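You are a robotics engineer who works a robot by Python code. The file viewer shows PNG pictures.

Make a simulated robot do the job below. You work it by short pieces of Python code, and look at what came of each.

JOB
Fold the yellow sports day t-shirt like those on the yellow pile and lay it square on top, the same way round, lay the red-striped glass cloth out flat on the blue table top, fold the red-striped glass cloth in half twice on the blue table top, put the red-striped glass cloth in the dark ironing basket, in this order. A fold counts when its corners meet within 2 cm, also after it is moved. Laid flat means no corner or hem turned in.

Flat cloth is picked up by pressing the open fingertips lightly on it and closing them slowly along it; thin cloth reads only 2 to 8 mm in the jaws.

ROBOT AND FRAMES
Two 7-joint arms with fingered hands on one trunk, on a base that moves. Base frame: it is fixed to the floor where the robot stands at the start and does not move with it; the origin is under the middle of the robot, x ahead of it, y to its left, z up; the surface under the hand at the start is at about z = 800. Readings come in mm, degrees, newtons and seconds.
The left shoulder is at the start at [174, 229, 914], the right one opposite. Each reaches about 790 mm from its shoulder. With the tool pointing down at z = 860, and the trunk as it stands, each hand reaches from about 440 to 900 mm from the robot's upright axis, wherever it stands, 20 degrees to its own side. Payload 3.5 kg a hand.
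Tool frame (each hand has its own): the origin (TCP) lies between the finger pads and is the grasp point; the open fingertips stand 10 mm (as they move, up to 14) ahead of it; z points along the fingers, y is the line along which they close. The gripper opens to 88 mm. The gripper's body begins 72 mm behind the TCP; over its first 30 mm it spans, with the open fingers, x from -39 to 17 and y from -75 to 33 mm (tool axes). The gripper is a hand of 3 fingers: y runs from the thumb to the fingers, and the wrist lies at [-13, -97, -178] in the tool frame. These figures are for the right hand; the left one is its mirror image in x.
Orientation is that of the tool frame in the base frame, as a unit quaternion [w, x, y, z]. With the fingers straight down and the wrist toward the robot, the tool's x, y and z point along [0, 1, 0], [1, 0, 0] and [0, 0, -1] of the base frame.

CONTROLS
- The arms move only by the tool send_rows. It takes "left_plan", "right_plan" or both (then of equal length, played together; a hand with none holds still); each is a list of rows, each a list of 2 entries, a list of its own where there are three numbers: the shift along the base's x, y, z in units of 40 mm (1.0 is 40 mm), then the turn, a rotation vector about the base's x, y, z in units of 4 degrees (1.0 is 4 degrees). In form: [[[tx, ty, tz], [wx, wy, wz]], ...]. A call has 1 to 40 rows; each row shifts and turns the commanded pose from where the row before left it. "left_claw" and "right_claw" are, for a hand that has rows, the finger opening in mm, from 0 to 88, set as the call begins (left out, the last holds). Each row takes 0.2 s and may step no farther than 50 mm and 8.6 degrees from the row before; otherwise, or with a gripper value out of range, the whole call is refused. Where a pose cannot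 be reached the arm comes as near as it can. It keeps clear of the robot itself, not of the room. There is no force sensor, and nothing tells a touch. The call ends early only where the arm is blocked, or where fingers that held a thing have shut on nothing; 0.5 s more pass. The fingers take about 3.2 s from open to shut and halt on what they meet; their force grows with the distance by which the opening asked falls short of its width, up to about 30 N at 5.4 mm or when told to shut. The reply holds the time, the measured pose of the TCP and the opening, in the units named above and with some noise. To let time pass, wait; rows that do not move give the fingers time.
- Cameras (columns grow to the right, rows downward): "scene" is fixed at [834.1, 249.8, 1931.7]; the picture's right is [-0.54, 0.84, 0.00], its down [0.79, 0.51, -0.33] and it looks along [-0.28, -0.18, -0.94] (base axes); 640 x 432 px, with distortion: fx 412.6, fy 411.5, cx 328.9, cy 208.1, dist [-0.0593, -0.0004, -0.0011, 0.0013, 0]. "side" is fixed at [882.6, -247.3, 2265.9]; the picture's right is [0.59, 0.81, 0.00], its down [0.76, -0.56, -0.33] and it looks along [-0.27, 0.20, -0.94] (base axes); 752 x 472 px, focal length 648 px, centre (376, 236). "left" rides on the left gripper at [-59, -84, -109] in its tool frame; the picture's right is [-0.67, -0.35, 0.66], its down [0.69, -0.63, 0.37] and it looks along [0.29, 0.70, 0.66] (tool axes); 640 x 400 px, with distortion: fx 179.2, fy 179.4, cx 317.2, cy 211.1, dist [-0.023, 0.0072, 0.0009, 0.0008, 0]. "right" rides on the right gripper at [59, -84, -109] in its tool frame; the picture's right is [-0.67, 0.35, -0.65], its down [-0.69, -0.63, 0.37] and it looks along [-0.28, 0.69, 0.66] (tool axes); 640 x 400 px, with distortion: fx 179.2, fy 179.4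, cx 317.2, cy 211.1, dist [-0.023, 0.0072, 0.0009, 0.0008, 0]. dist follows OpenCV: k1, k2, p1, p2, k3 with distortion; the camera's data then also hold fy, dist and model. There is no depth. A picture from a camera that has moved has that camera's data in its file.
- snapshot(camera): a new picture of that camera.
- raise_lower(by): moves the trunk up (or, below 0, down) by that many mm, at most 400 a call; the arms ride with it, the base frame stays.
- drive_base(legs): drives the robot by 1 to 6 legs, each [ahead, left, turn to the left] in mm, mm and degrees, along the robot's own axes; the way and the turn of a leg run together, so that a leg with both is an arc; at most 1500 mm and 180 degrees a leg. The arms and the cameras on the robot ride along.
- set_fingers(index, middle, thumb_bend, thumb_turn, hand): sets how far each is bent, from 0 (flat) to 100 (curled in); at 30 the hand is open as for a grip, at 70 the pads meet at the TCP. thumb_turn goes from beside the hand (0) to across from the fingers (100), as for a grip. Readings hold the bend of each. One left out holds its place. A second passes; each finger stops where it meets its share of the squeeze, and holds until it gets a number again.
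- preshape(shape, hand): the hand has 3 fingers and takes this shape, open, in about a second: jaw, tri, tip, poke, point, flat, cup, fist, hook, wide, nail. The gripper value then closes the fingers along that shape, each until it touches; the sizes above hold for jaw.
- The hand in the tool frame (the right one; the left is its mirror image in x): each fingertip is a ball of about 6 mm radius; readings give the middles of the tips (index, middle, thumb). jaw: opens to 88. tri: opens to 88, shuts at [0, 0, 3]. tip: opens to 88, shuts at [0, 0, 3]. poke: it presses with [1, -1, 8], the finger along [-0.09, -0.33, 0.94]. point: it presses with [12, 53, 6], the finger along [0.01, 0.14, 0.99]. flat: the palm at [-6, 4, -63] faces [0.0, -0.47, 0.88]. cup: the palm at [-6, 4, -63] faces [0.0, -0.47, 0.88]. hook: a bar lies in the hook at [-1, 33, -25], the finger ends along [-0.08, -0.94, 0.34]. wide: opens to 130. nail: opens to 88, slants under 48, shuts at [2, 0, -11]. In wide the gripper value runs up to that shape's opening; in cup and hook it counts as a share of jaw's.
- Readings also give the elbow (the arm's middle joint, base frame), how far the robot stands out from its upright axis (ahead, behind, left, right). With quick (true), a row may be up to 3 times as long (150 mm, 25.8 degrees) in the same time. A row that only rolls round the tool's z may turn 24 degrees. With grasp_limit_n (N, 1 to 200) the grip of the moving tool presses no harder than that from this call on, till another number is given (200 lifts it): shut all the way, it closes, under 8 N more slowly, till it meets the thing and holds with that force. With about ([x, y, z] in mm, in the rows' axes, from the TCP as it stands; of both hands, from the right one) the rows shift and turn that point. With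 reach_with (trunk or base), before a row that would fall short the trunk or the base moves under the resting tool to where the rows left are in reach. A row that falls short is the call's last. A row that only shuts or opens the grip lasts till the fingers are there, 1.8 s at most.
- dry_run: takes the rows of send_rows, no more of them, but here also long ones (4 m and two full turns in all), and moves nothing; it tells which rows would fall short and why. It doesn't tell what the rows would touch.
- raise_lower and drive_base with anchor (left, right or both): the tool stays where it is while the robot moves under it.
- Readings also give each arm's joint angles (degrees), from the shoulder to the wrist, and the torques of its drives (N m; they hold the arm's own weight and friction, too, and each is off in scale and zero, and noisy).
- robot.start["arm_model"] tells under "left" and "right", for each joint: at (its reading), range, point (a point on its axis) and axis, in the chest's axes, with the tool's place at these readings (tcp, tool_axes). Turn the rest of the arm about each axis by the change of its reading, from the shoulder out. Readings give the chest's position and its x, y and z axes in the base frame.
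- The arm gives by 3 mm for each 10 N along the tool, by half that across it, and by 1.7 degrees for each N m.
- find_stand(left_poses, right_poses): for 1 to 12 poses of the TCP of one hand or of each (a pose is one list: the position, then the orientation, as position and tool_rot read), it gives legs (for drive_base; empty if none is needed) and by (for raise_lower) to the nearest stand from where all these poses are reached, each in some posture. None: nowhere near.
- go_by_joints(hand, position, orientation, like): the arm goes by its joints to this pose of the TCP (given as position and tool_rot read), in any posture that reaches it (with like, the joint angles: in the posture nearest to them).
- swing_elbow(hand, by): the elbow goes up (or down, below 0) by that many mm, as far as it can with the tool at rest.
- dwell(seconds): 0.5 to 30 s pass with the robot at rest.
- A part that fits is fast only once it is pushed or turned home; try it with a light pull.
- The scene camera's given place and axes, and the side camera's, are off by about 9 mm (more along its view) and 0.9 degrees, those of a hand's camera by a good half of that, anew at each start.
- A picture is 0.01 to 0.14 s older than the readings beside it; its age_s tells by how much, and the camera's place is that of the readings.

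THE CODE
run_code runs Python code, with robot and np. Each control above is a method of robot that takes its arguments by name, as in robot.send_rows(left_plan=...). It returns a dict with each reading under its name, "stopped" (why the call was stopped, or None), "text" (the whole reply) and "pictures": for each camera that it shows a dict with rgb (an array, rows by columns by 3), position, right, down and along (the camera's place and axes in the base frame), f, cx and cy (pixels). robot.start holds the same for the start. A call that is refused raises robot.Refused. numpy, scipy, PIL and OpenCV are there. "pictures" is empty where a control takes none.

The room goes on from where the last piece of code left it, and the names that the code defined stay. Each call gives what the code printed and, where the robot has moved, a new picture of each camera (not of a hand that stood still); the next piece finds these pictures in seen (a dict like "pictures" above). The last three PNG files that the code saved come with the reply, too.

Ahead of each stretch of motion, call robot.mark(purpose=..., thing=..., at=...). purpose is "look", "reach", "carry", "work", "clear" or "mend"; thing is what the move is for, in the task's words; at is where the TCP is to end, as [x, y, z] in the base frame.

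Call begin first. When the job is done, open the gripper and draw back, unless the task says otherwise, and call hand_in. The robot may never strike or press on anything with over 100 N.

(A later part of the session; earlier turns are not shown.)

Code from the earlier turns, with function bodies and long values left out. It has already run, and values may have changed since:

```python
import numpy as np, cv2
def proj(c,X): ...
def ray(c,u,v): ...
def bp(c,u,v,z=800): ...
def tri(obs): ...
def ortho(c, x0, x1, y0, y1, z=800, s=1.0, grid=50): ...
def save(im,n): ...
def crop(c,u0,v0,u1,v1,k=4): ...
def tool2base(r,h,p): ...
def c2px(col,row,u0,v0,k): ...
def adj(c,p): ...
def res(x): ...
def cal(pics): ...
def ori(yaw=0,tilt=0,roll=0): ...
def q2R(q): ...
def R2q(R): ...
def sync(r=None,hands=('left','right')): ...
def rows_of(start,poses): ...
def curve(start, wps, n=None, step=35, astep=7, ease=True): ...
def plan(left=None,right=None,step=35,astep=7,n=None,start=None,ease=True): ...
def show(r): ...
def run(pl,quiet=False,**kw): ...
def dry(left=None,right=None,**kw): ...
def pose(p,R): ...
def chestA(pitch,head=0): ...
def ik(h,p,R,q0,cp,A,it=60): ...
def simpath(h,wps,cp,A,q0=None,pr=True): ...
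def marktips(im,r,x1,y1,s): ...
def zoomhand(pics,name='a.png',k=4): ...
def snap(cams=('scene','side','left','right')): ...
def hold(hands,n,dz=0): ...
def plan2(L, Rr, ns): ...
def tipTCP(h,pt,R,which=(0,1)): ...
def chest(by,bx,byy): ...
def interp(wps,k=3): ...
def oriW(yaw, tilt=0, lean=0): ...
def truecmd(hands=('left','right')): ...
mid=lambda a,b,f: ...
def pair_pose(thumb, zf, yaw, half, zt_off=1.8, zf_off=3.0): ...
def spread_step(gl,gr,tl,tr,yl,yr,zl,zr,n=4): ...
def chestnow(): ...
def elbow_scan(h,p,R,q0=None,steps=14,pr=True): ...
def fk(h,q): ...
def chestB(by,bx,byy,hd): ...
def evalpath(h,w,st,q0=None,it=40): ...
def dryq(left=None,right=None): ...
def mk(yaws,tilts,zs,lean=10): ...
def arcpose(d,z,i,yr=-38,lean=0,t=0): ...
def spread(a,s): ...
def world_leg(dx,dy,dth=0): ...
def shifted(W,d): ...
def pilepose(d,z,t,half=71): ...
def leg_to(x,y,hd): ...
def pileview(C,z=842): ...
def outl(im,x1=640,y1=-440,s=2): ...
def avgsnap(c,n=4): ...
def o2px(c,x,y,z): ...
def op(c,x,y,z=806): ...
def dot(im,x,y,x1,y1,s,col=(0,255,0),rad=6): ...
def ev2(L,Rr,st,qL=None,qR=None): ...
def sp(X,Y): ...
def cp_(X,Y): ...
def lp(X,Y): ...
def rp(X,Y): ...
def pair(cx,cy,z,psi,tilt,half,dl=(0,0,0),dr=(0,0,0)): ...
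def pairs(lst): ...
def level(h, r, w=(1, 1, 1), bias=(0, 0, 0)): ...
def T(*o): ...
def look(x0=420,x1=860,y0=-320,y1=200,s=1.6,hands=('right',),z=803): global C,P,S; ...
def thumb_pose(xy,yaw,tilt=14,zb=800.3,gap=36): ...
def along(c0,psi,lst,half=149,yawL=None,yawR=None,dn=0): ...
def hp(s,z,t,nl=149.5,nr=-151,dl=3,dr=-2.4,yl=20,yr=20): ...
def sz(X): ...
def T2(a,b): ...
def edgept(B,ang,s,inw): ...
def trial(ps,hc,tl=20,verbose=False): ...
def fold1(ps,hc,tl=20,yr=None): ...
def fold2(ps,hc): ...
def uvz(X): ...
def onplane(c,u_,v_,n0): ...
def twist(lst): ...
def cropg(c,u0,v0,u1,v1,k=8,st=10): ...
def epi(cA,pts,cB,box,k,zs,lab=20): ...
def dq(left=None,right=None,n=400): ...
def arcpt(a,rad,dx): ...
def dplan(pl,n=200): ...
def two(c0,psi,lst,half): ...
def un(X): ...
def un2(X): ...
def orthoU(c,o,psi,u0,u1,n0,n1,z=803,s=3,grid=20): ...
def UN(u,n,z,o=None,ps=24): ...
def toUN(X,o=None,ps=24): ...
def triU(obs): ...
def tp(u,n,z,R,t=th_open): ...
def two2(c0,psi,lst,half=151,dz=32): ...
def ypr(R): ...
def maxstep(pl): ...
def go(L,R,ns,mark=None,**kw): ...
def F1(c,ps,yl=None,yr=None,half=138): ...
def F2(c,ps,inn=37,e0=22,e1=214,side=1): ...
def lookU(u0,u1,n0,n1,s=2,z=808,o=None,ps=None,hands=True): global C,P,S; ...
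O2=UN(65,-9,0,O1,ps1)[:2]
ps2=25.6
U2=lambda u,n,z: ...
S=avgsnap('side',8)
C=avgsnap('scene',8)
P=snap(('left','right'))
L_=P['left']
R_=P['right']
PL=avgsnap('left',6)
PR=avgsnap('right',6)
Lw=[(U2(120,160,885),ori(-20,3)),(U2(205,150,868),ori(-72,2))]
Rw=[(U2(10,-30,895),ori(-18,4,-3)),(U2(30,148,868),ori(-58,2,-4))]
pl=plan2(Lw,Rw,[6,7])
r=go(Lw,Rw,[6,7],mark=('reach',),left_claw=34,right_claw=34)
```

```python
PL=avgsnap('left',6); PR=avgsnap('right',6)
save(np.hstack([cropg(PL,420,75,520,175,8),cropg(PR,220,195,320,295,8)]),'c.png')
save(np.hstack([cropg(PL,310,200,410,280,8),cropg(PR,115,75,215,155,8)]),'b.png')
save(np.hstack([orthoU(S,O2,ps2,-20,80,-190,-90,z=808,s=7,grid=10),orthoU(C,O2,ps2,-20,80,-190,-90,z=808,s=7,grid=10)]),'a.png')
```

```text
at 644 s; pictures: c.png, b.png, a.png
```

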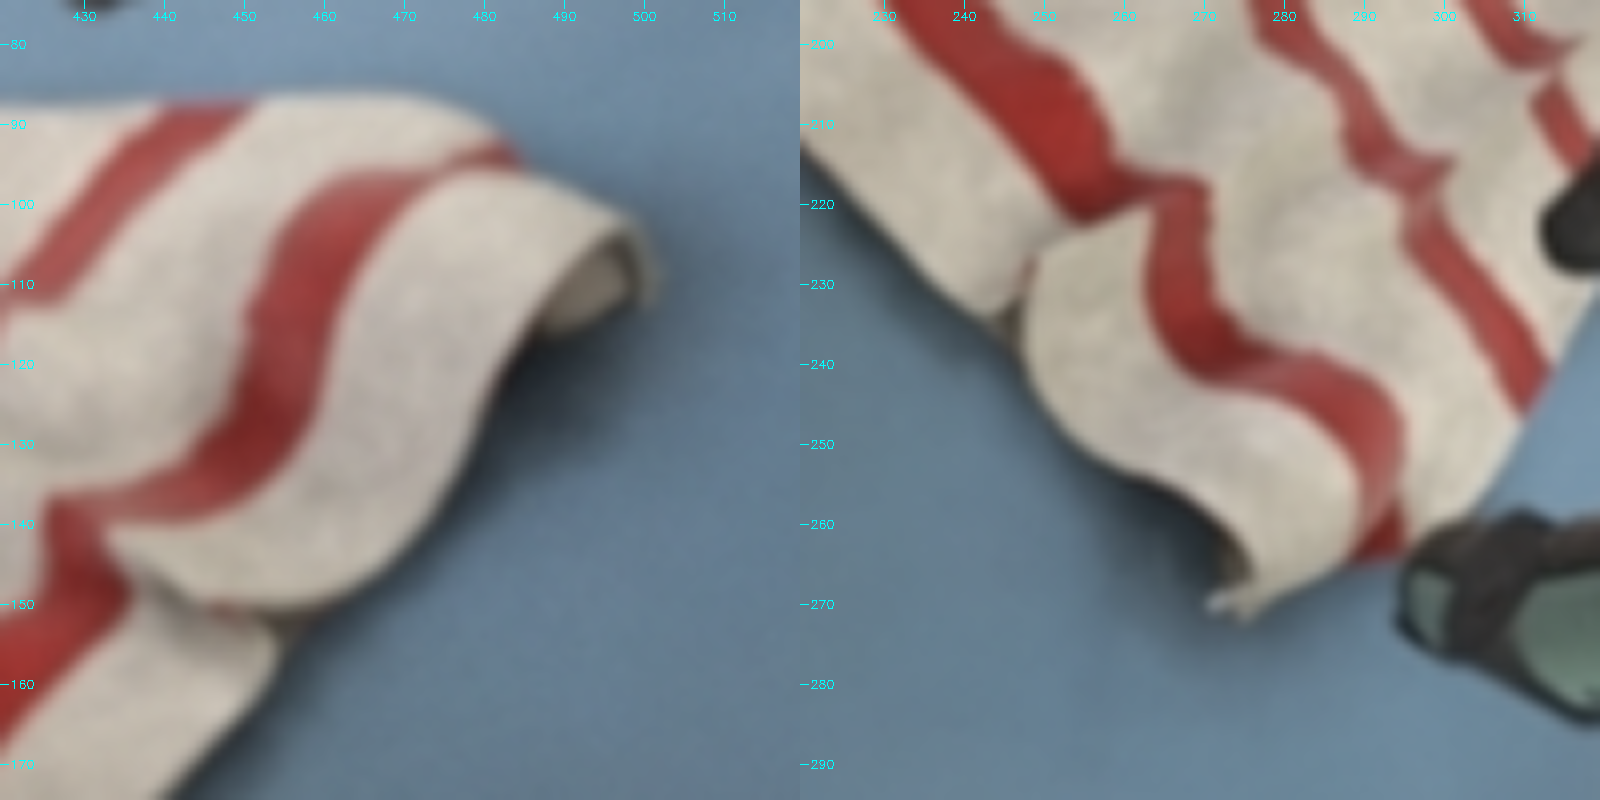

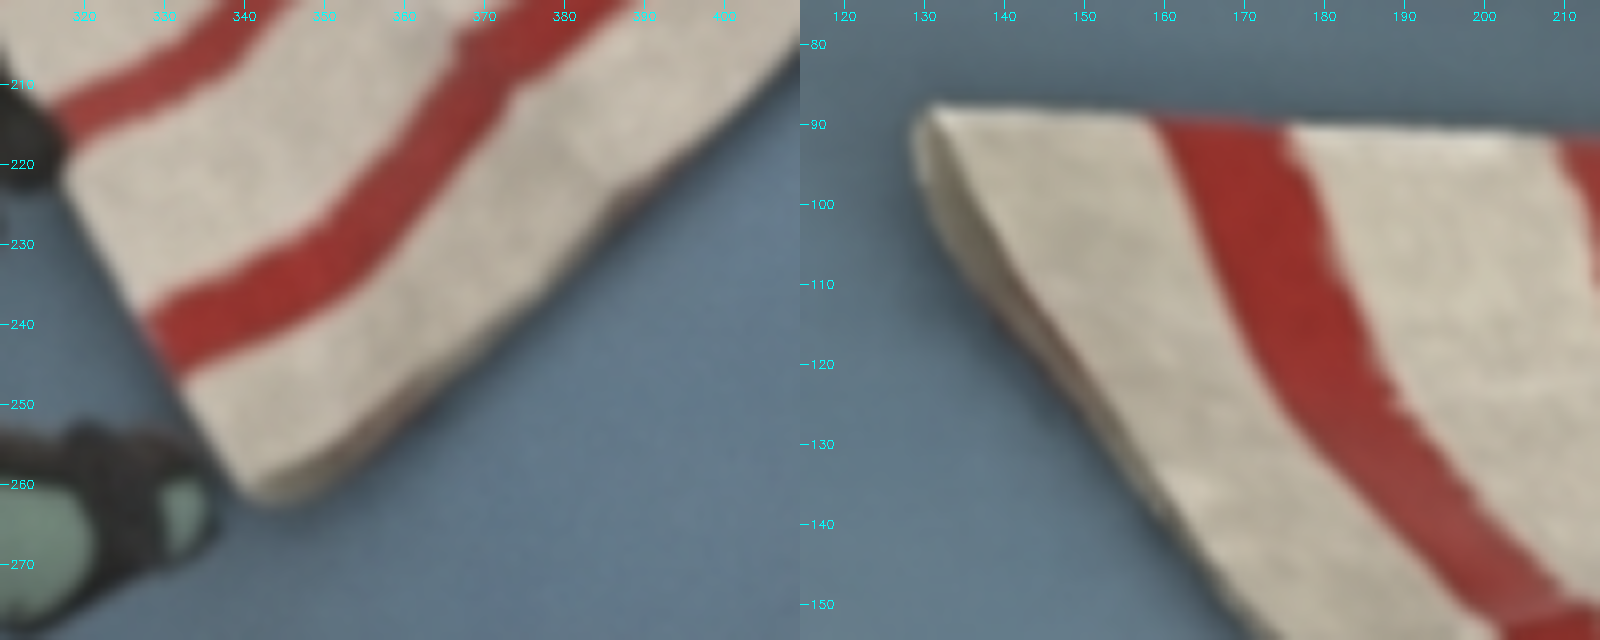

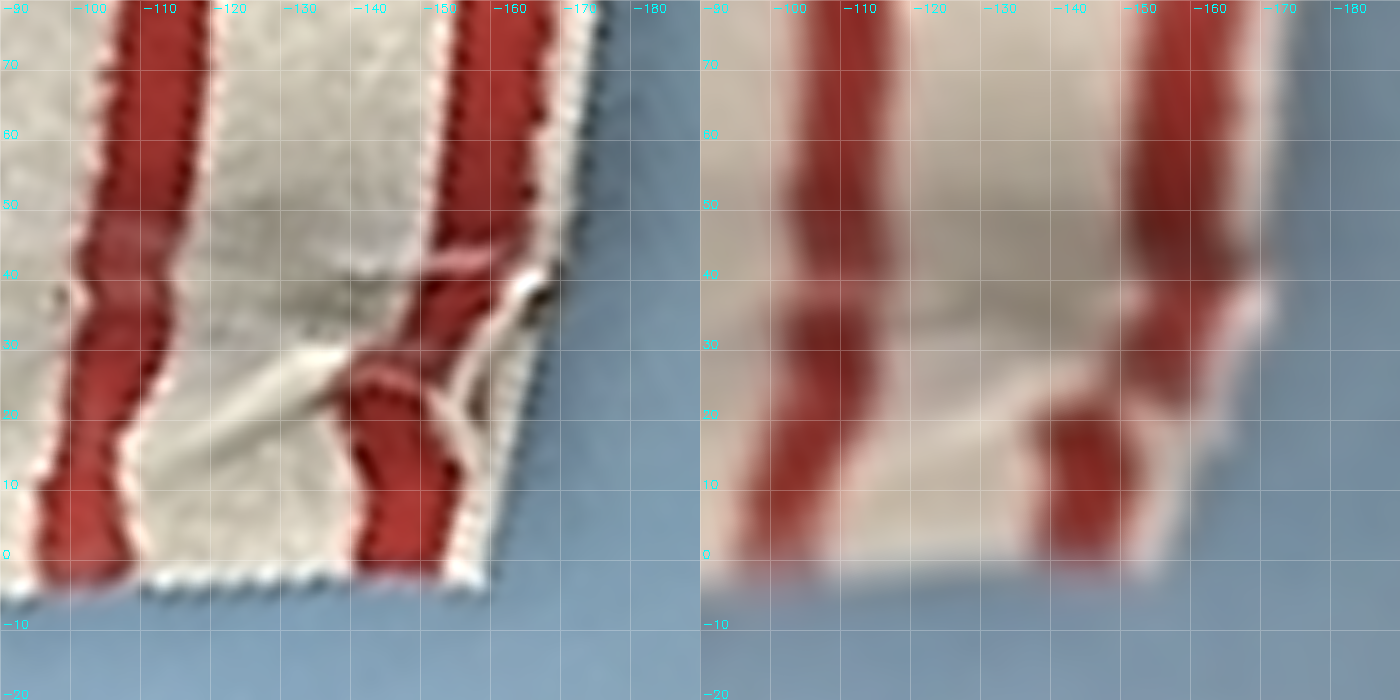

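```python
for k,a,b in (('top tip',(497,101.5),(271,270)),('low tip',(501,112),(275.5,272)),('s1 hem outer',(485,96),(288,264)),('arch s1 outer',(470,99),(281,245)),('valley s1 outer',(456,132),(268,241)),('pleat s1 outer',(432,141),(263,220)),('pleat edge',(454,155),(242,235)),('nose corner',(340,261),(131,88)),('nose s1 outer',(332,247),(158.5,89.5)),('nose s1 inner',(327.5,239),(175,90))):
    X,e=tri([(PL,*a),(PR,*b)]); print(k,toUN(X,O2,ps2),np.round(e,1))
```

```text
top tip [ 29.3 161.  817.5] [4.5 4.5]
low tip [ 10.5 146.2 783.6] [0. 0.]
s1 hem outer [ 10.6 135.4 801.4] [1.9 1.9]
arch s1 outer [ 42.5 148.8 834.5] [1.5 1.5]
valley s1 outer [ 44.7 131.2 793.3] [0.6 0.6]
pleat s1 outer [ 68.2 127.6 808.1] [0.8 0.8]
pleat edge [ 70.5 151.1 798.5] [1.7 1.7]
nose corner [220.1 145.2 814.3] [0.6 0.6]
nose s1 outer [218.1 125.6 814.8] [0.8 0.8]
nose s1 inner [217.2 111.7 814.4] [0.2 0.2]
at 644 s; pictures: none, as the robot has not moved
```

```python
Lw=[(U2(195,116,835),ori(-70,0)),(U2(194,114.5,808.8),ori(-70,0))]
Rw=[(U2(34,124,838),ori(-64,0,-5)),(U2(33,122.5,808.8),ori(-64,0,-5))]
r=go(Lw,Rw,[3,3],mark=('reach',))
if r:
    lookU(-50,290,-200,200,2,o=O2,ps=ps2)
    save(np.hstack([cropg(P['left'],270,170,430,330,5),cropg(P['right'],210,170,370,330,5)]),'c.png')
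```

```text
t 645.7 stopped: None base [10.3, -25.7, 0.3] chest [69.9, -20.6, 1039.5]
  left [685.8, 86.9, 811.2] cmd [686.6  85.9 808.8] gap 34.8 tips [[-5.4, 23.0, 3.0], [8.9, 22.7, 2.3], [0.8, -23.0, 1.1]] J [80.4, 38.0, -42.5, 60.8, 111.2, -82.6, -17.2] T [13.01, 3.67, 2.6, 1.3, 0.08, -0.24, 0.01]
  right [537.6, 23.8, 811.3] cmd [538.   23.5 808.8] gap 34.0 tips [[4.7, 22.3, 2.7], [-9.4, 22.9, 4.2], [0.1, -24.1, 2.2]] J [117.6, 9.9, -97.4, 68.2, -137.5, 128.9, -83.8] T [9.01, 2.83, 4.2, -0.92, 0.19, 0.02, -0.09]
at 646 s; pictures: scene, right, left, side, a.png, c.png
```

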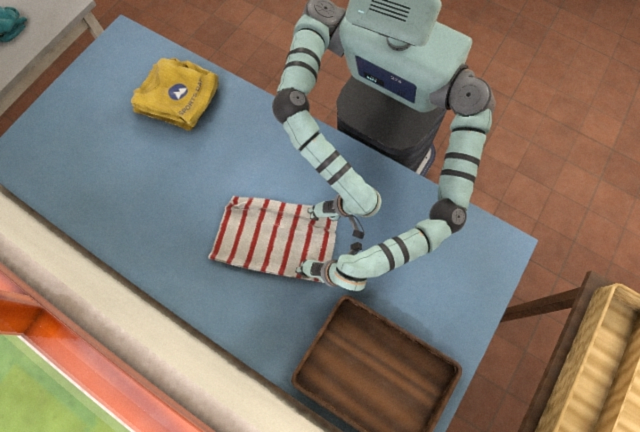

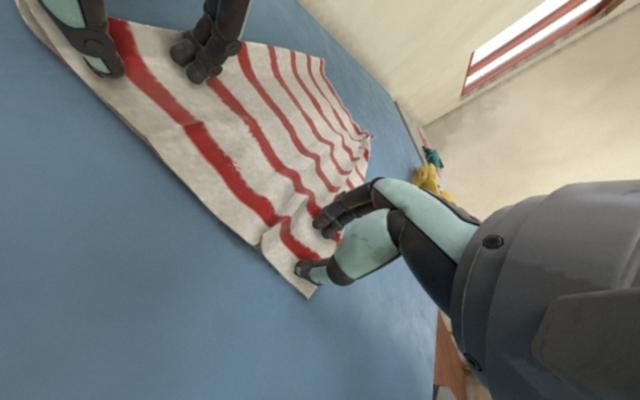

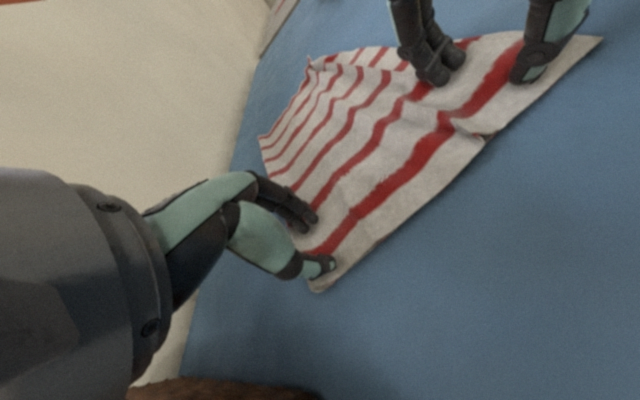

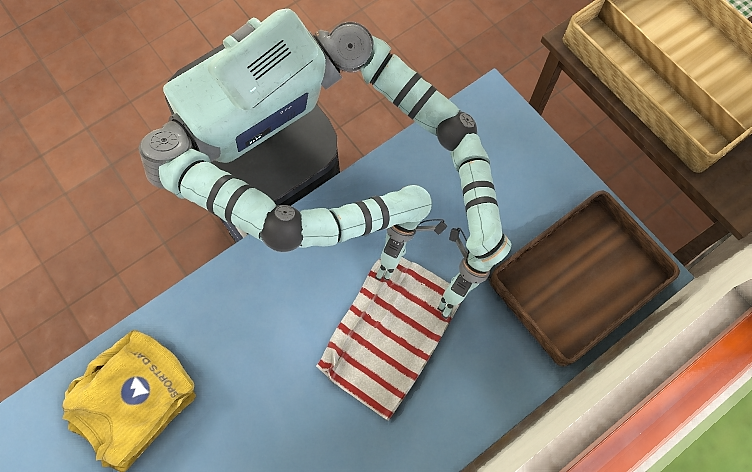

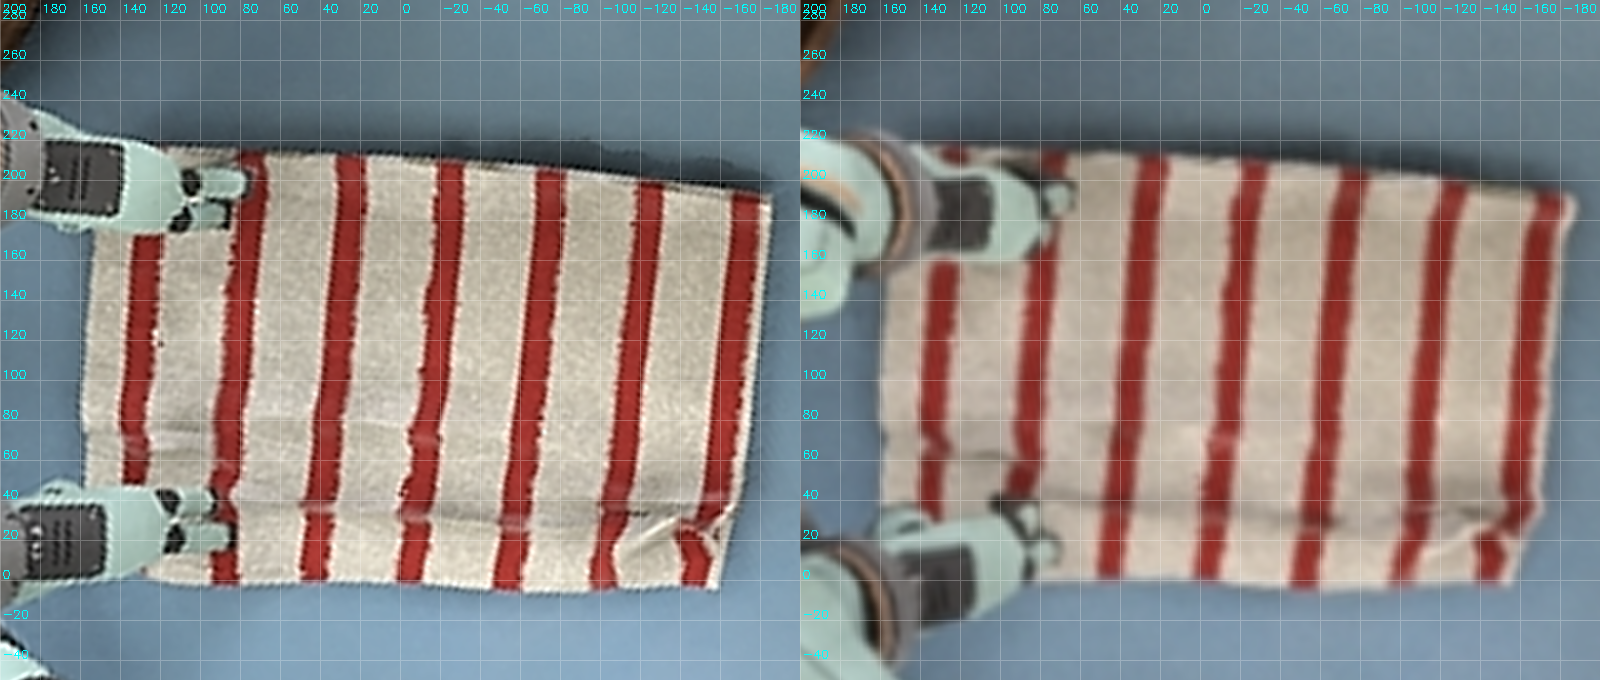

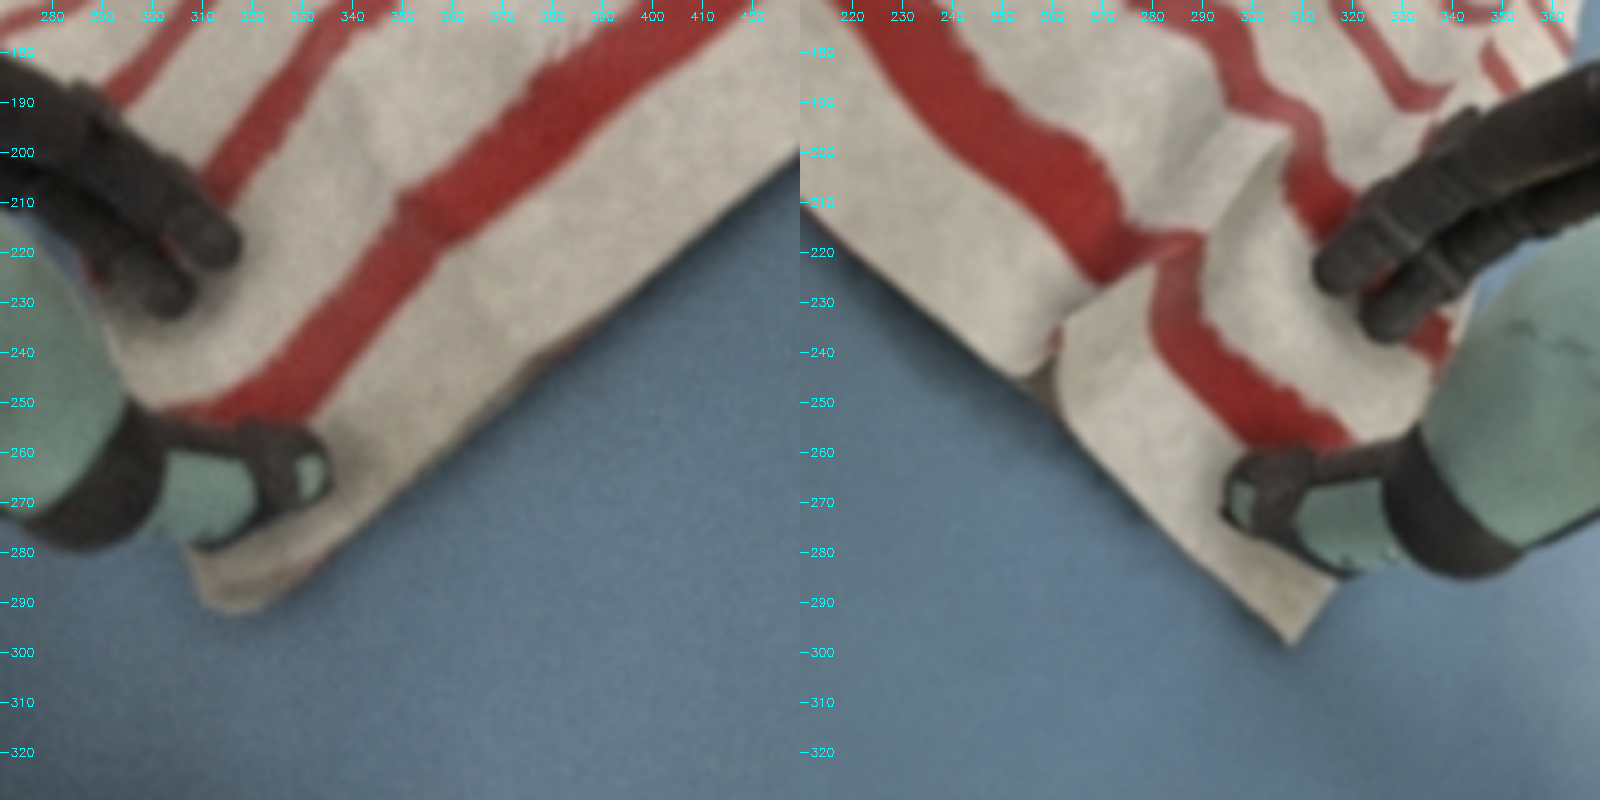

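```python
for h,a in (('right',(307.5,299)),('left',(314,292))): print(h,toUN(bp(P[h],*a,807),O2,ps2))
print('from left cam',toUN(bp(P['left'],604,37,807),O2,ps2))
preP=P
r=run(hold(('left','right'),6),left_claw=0,right_claw=0)
lookU(-50,290,-200,200,2,o=O2,ps=ps2)
save(np.hstack([cropg(P['left'],270,170,430,330,5),cropg(P['right'],210,170,370,330,5)]),'c.png')
save(np.hstack([cropg(preP['left'],520,0,640,100,6),cropg(P['left'],480,0,600,100,6)]),'b.png')
```

```text
right [ 14.7 160.3 807. ]
left [220.4 143.4 807. ]
from left cam [ 19.9 157.4 807. ]
t 649.0 stopped: None base [10.3, -25.7, 0.3] chest [70.1, -20.5, 1039.2]
  left [686.0, 86.8, 811.2] cmd [686.6  85.9 808.8] gap 0.0 tips [[-4.9, -2.3, 1.7], [8.7, -1.7, 2.8], [0.2, -12.1, 2.4]] J [80.4, 38.0, -42.5, 60.8, 111.2, -82.6, -17.1] T [12.83, 4.46, 2.83, 1.48, -0.06, -0.16, 0.03]
  right [538.1, 24.5, 811.2] cmd [538.   23.5 808.8] gap 0.0 tips [[4.6, 0.9, 2.7], [-10.1, 0.6, 3.8], [-1.7, -6.9, 2.3]] J [117.7, 9.7, -97.4, 68.0, -137.5, 128.9, -83.9] T [9.29, 3.15, 3.97, -0.52, 0.32, 0.27, -0.08]
at 649 s; pictures: scene, right, left, side, a.png, c.png, b.png
```

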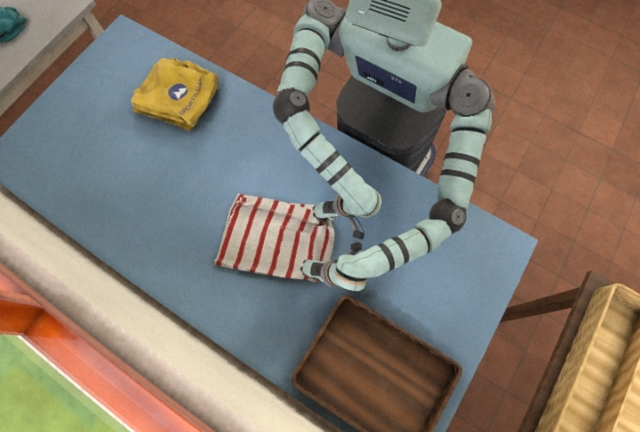

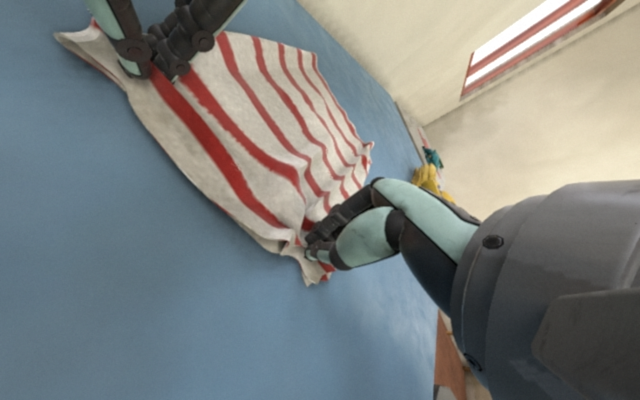

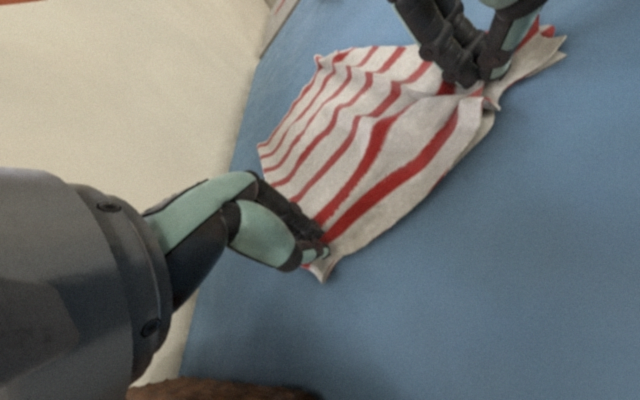

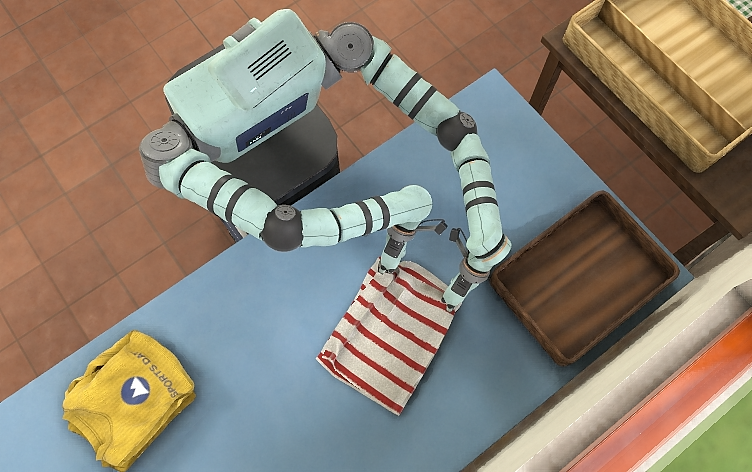

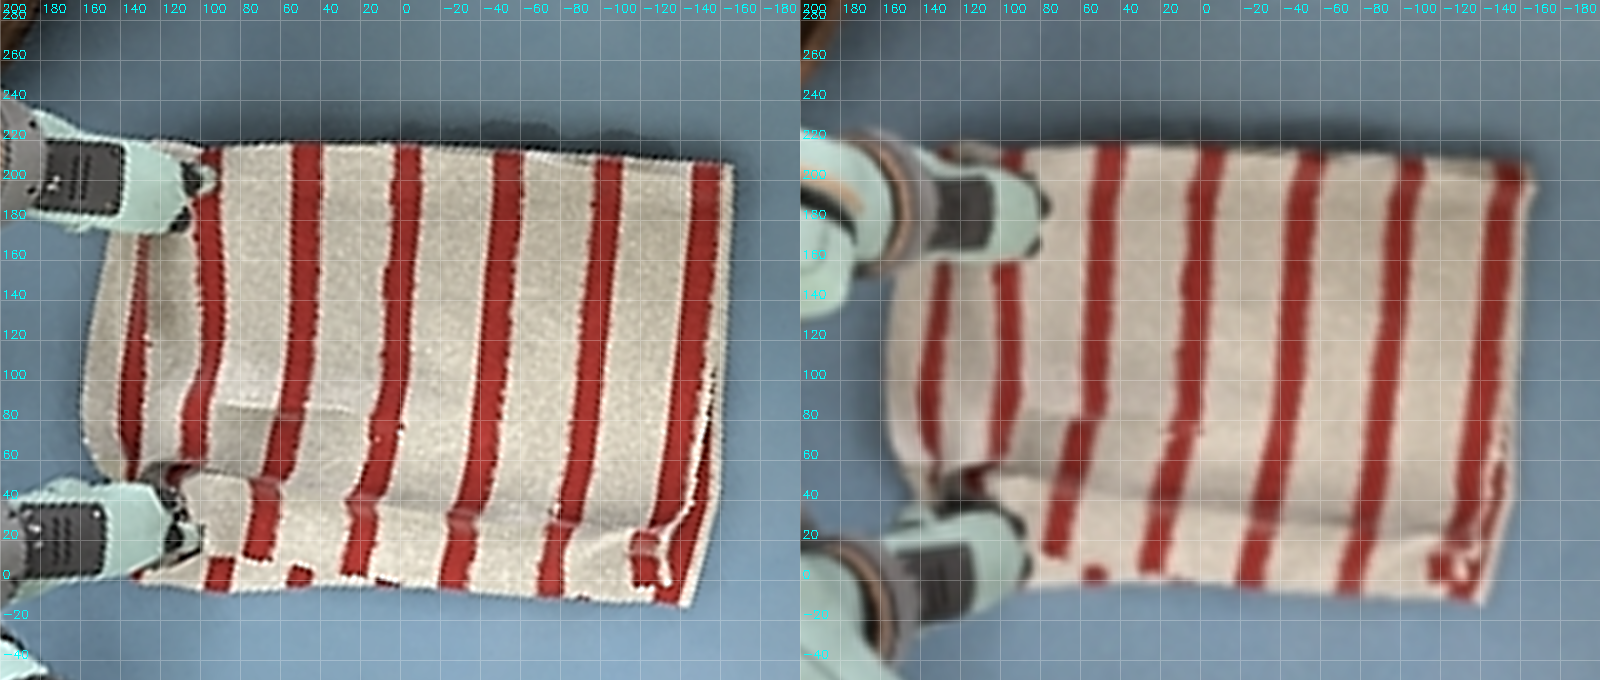

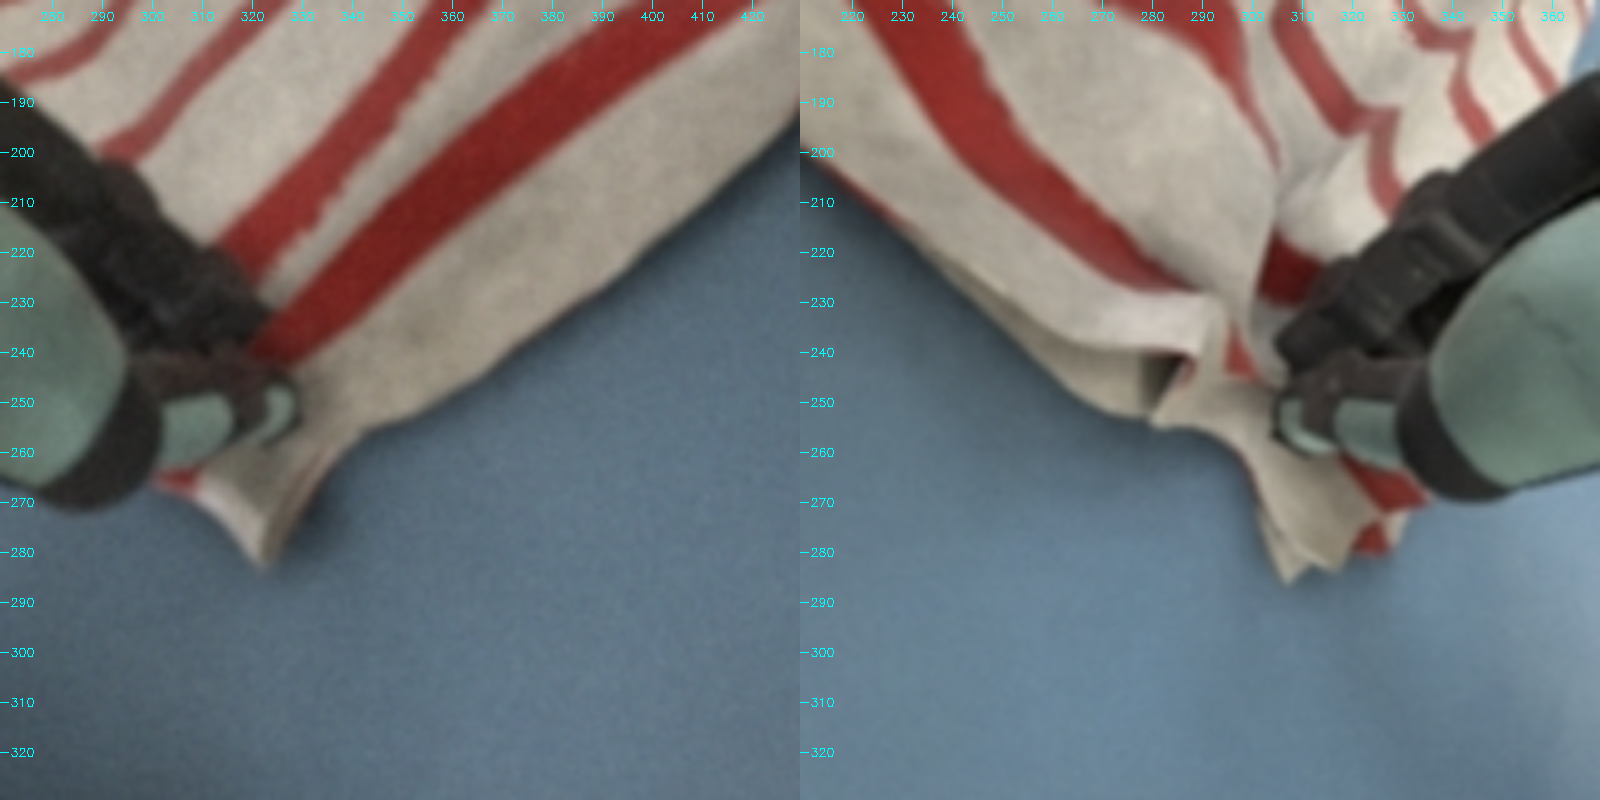

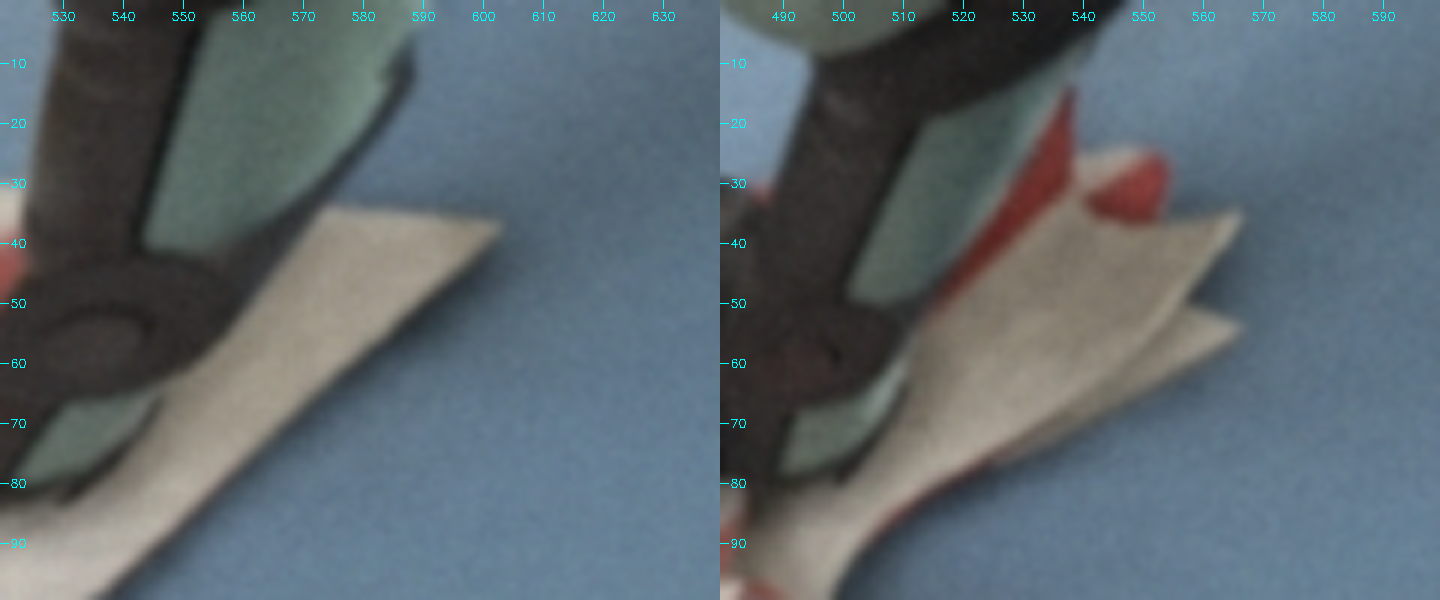

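```python
Lw=[(U2(196,112,828),ori(-70,0)),(U2(199,102,860),ori(-68,2))]
Rw=[(U2(32,120,828),ori(-64,0,-5)),(U2(28,110,860),ori(-64,2,-4))]
r=go(Lw,Rw,[2,3],mark=('work',))
if r:
    lookU(-50,290,-200,200,2,o=O2,ps=ps2)
    save(np.hstack([crop(P['left'],240,0,640,340,2),crop(P['right'],0,0,400,340,2)]),'c.png')
```

```text
t 651.2 stopped: None base [10.3, -25.7, 0.3] chest [72.1, -20.4, 1038.1]
  left [696.3, 77.2, 860.3] cmd [696.6  76.7 860. ] gap 0.0 tips [[-4.9, -2.3, 1.7], [8.7, -1.7, 2.8], [0.2, -12.1, 2.4]] J [85.2, 38.6, -41.6, 60.5, 113.1, -85.0, -12.5] T [16.86, 4.86, 4.79, 2.13, 0.22, 0.33, 0.02]
  right [538.2, 10.4, 860.2] cmd [538.9  10.1 860. ] gap 0.0 tips [[4.6, 0.9, 2.7], [-10.1, 0.6, 3.8], [-1.7, -6.9, 2.3]] J [123.7, 14.5, -97.1, 73.8, -137.0, 133.6, -86.5] T [11.47, 4.71, 5.74, -1.65, -0.14, 0.09, 0.04]
at 651 s; pictures: scene, right, left, side, a.png, c.png
```

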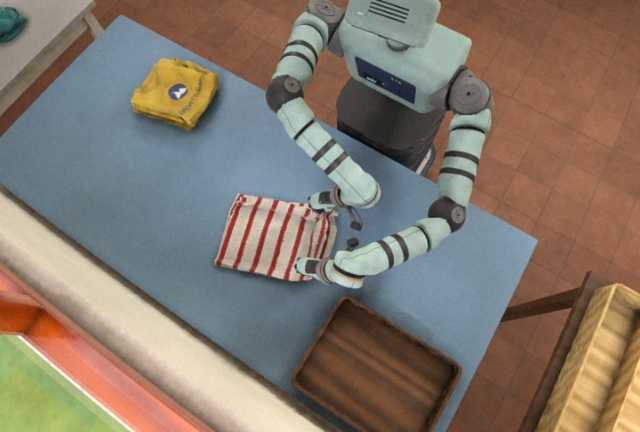

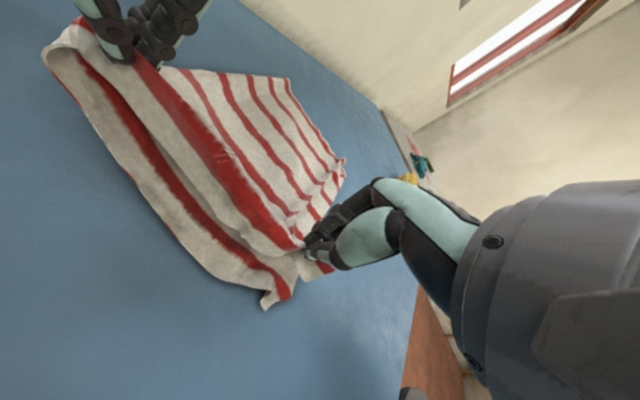

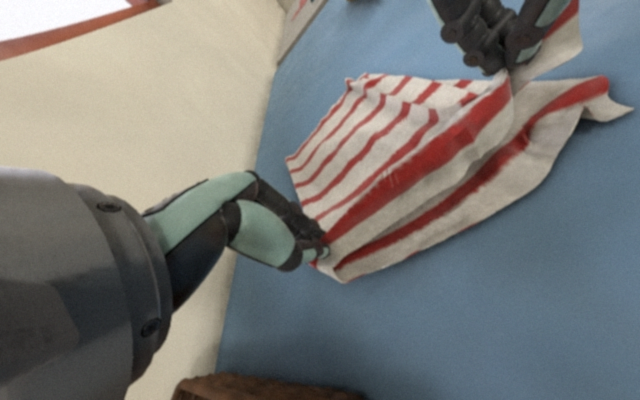

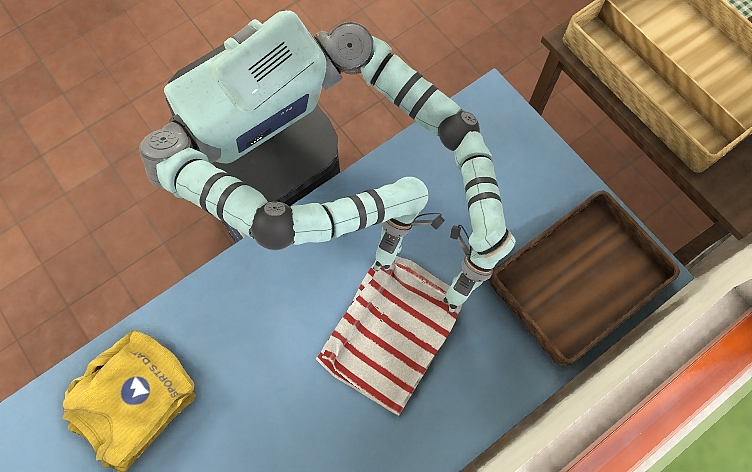

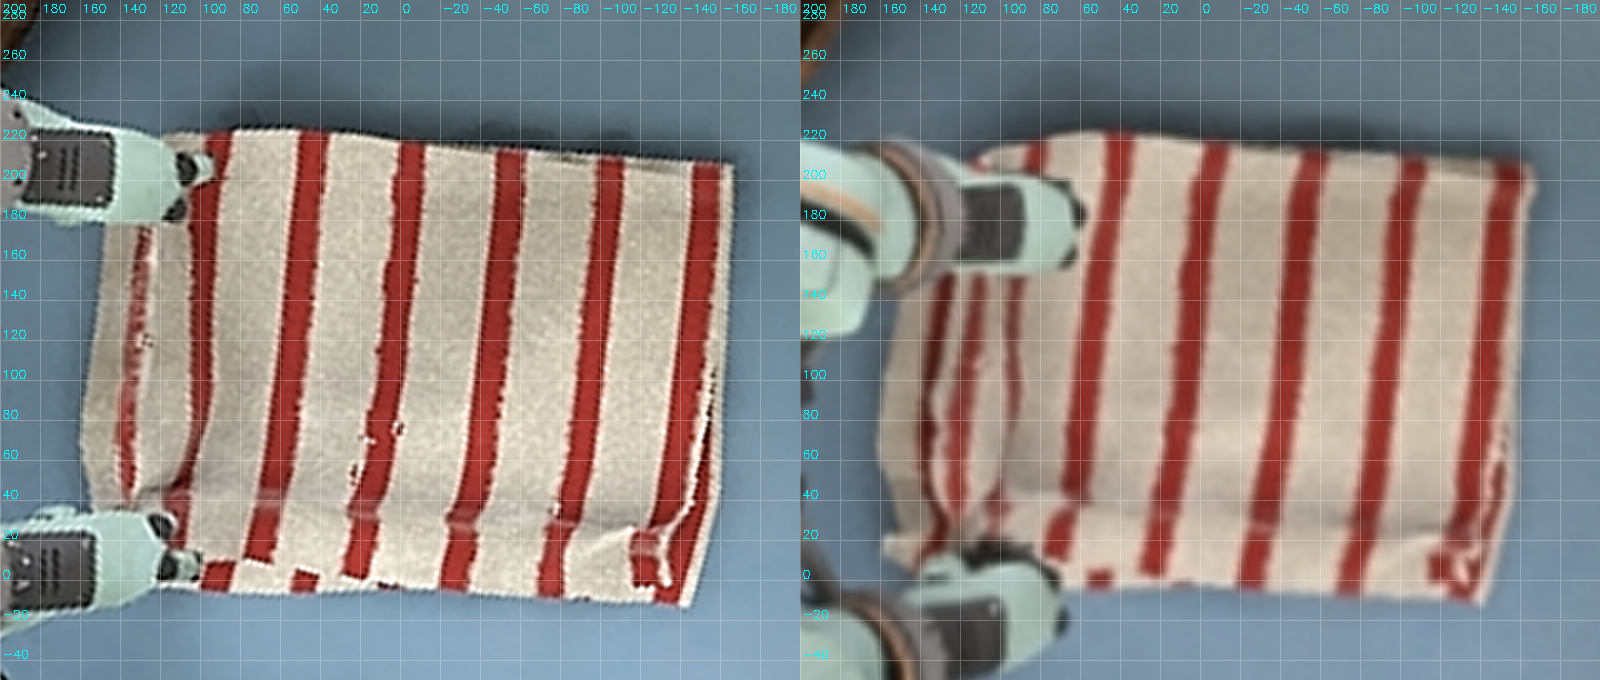

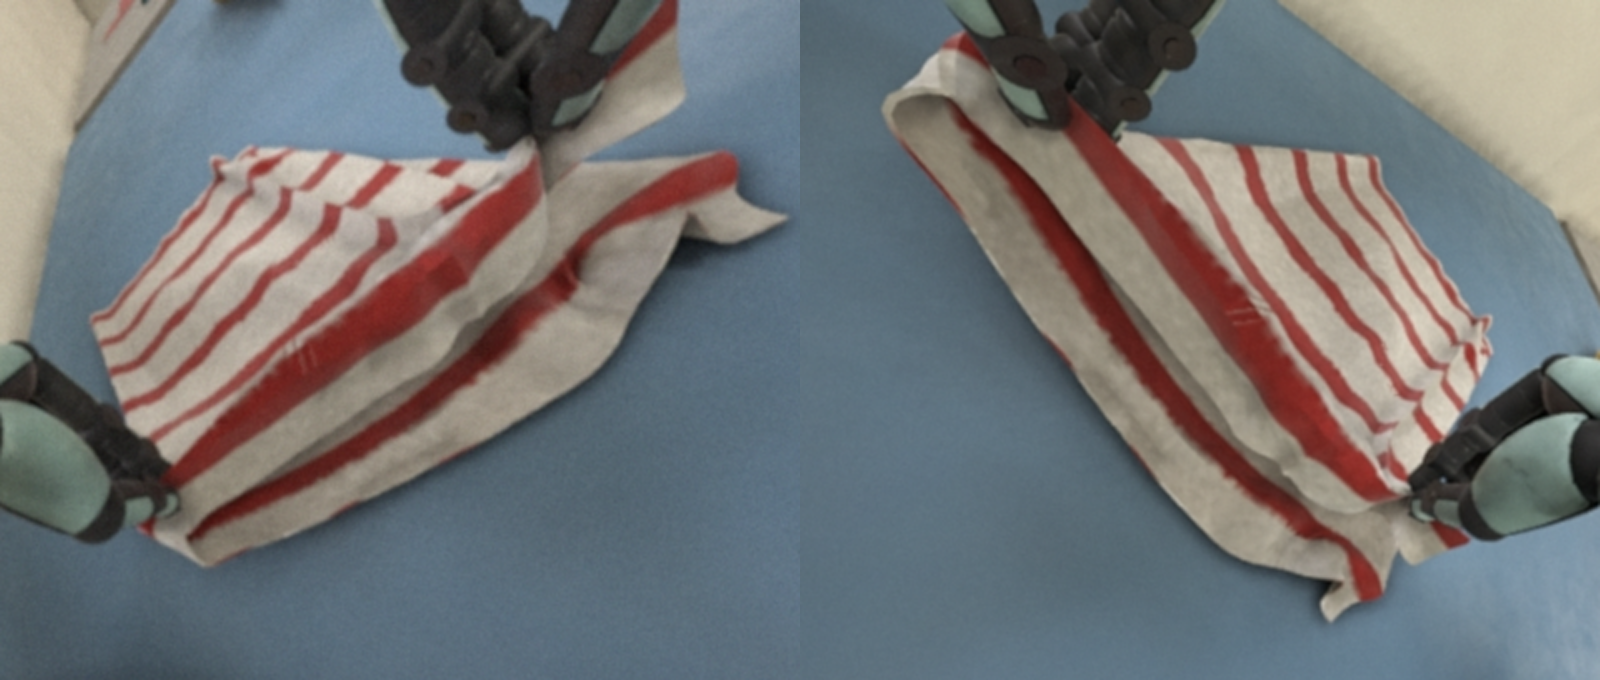

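```python
PL=avgsnap('left',6); PR=avgsnap('right',6); C=avgsnap('scene',8); S=avgsnap('side',8)
save(np.hstack([cropg(PL,520,50,640,170,6.5),cropg(PR,205,215,325,335,6.5)]),'c.png')
save(np.hstack([cropg(C,305,190,350,245,14),cropg(S,365,245,420,300,14)]),'a.png')
```

```text
at 651 s; pictures: c.png, a.png
```

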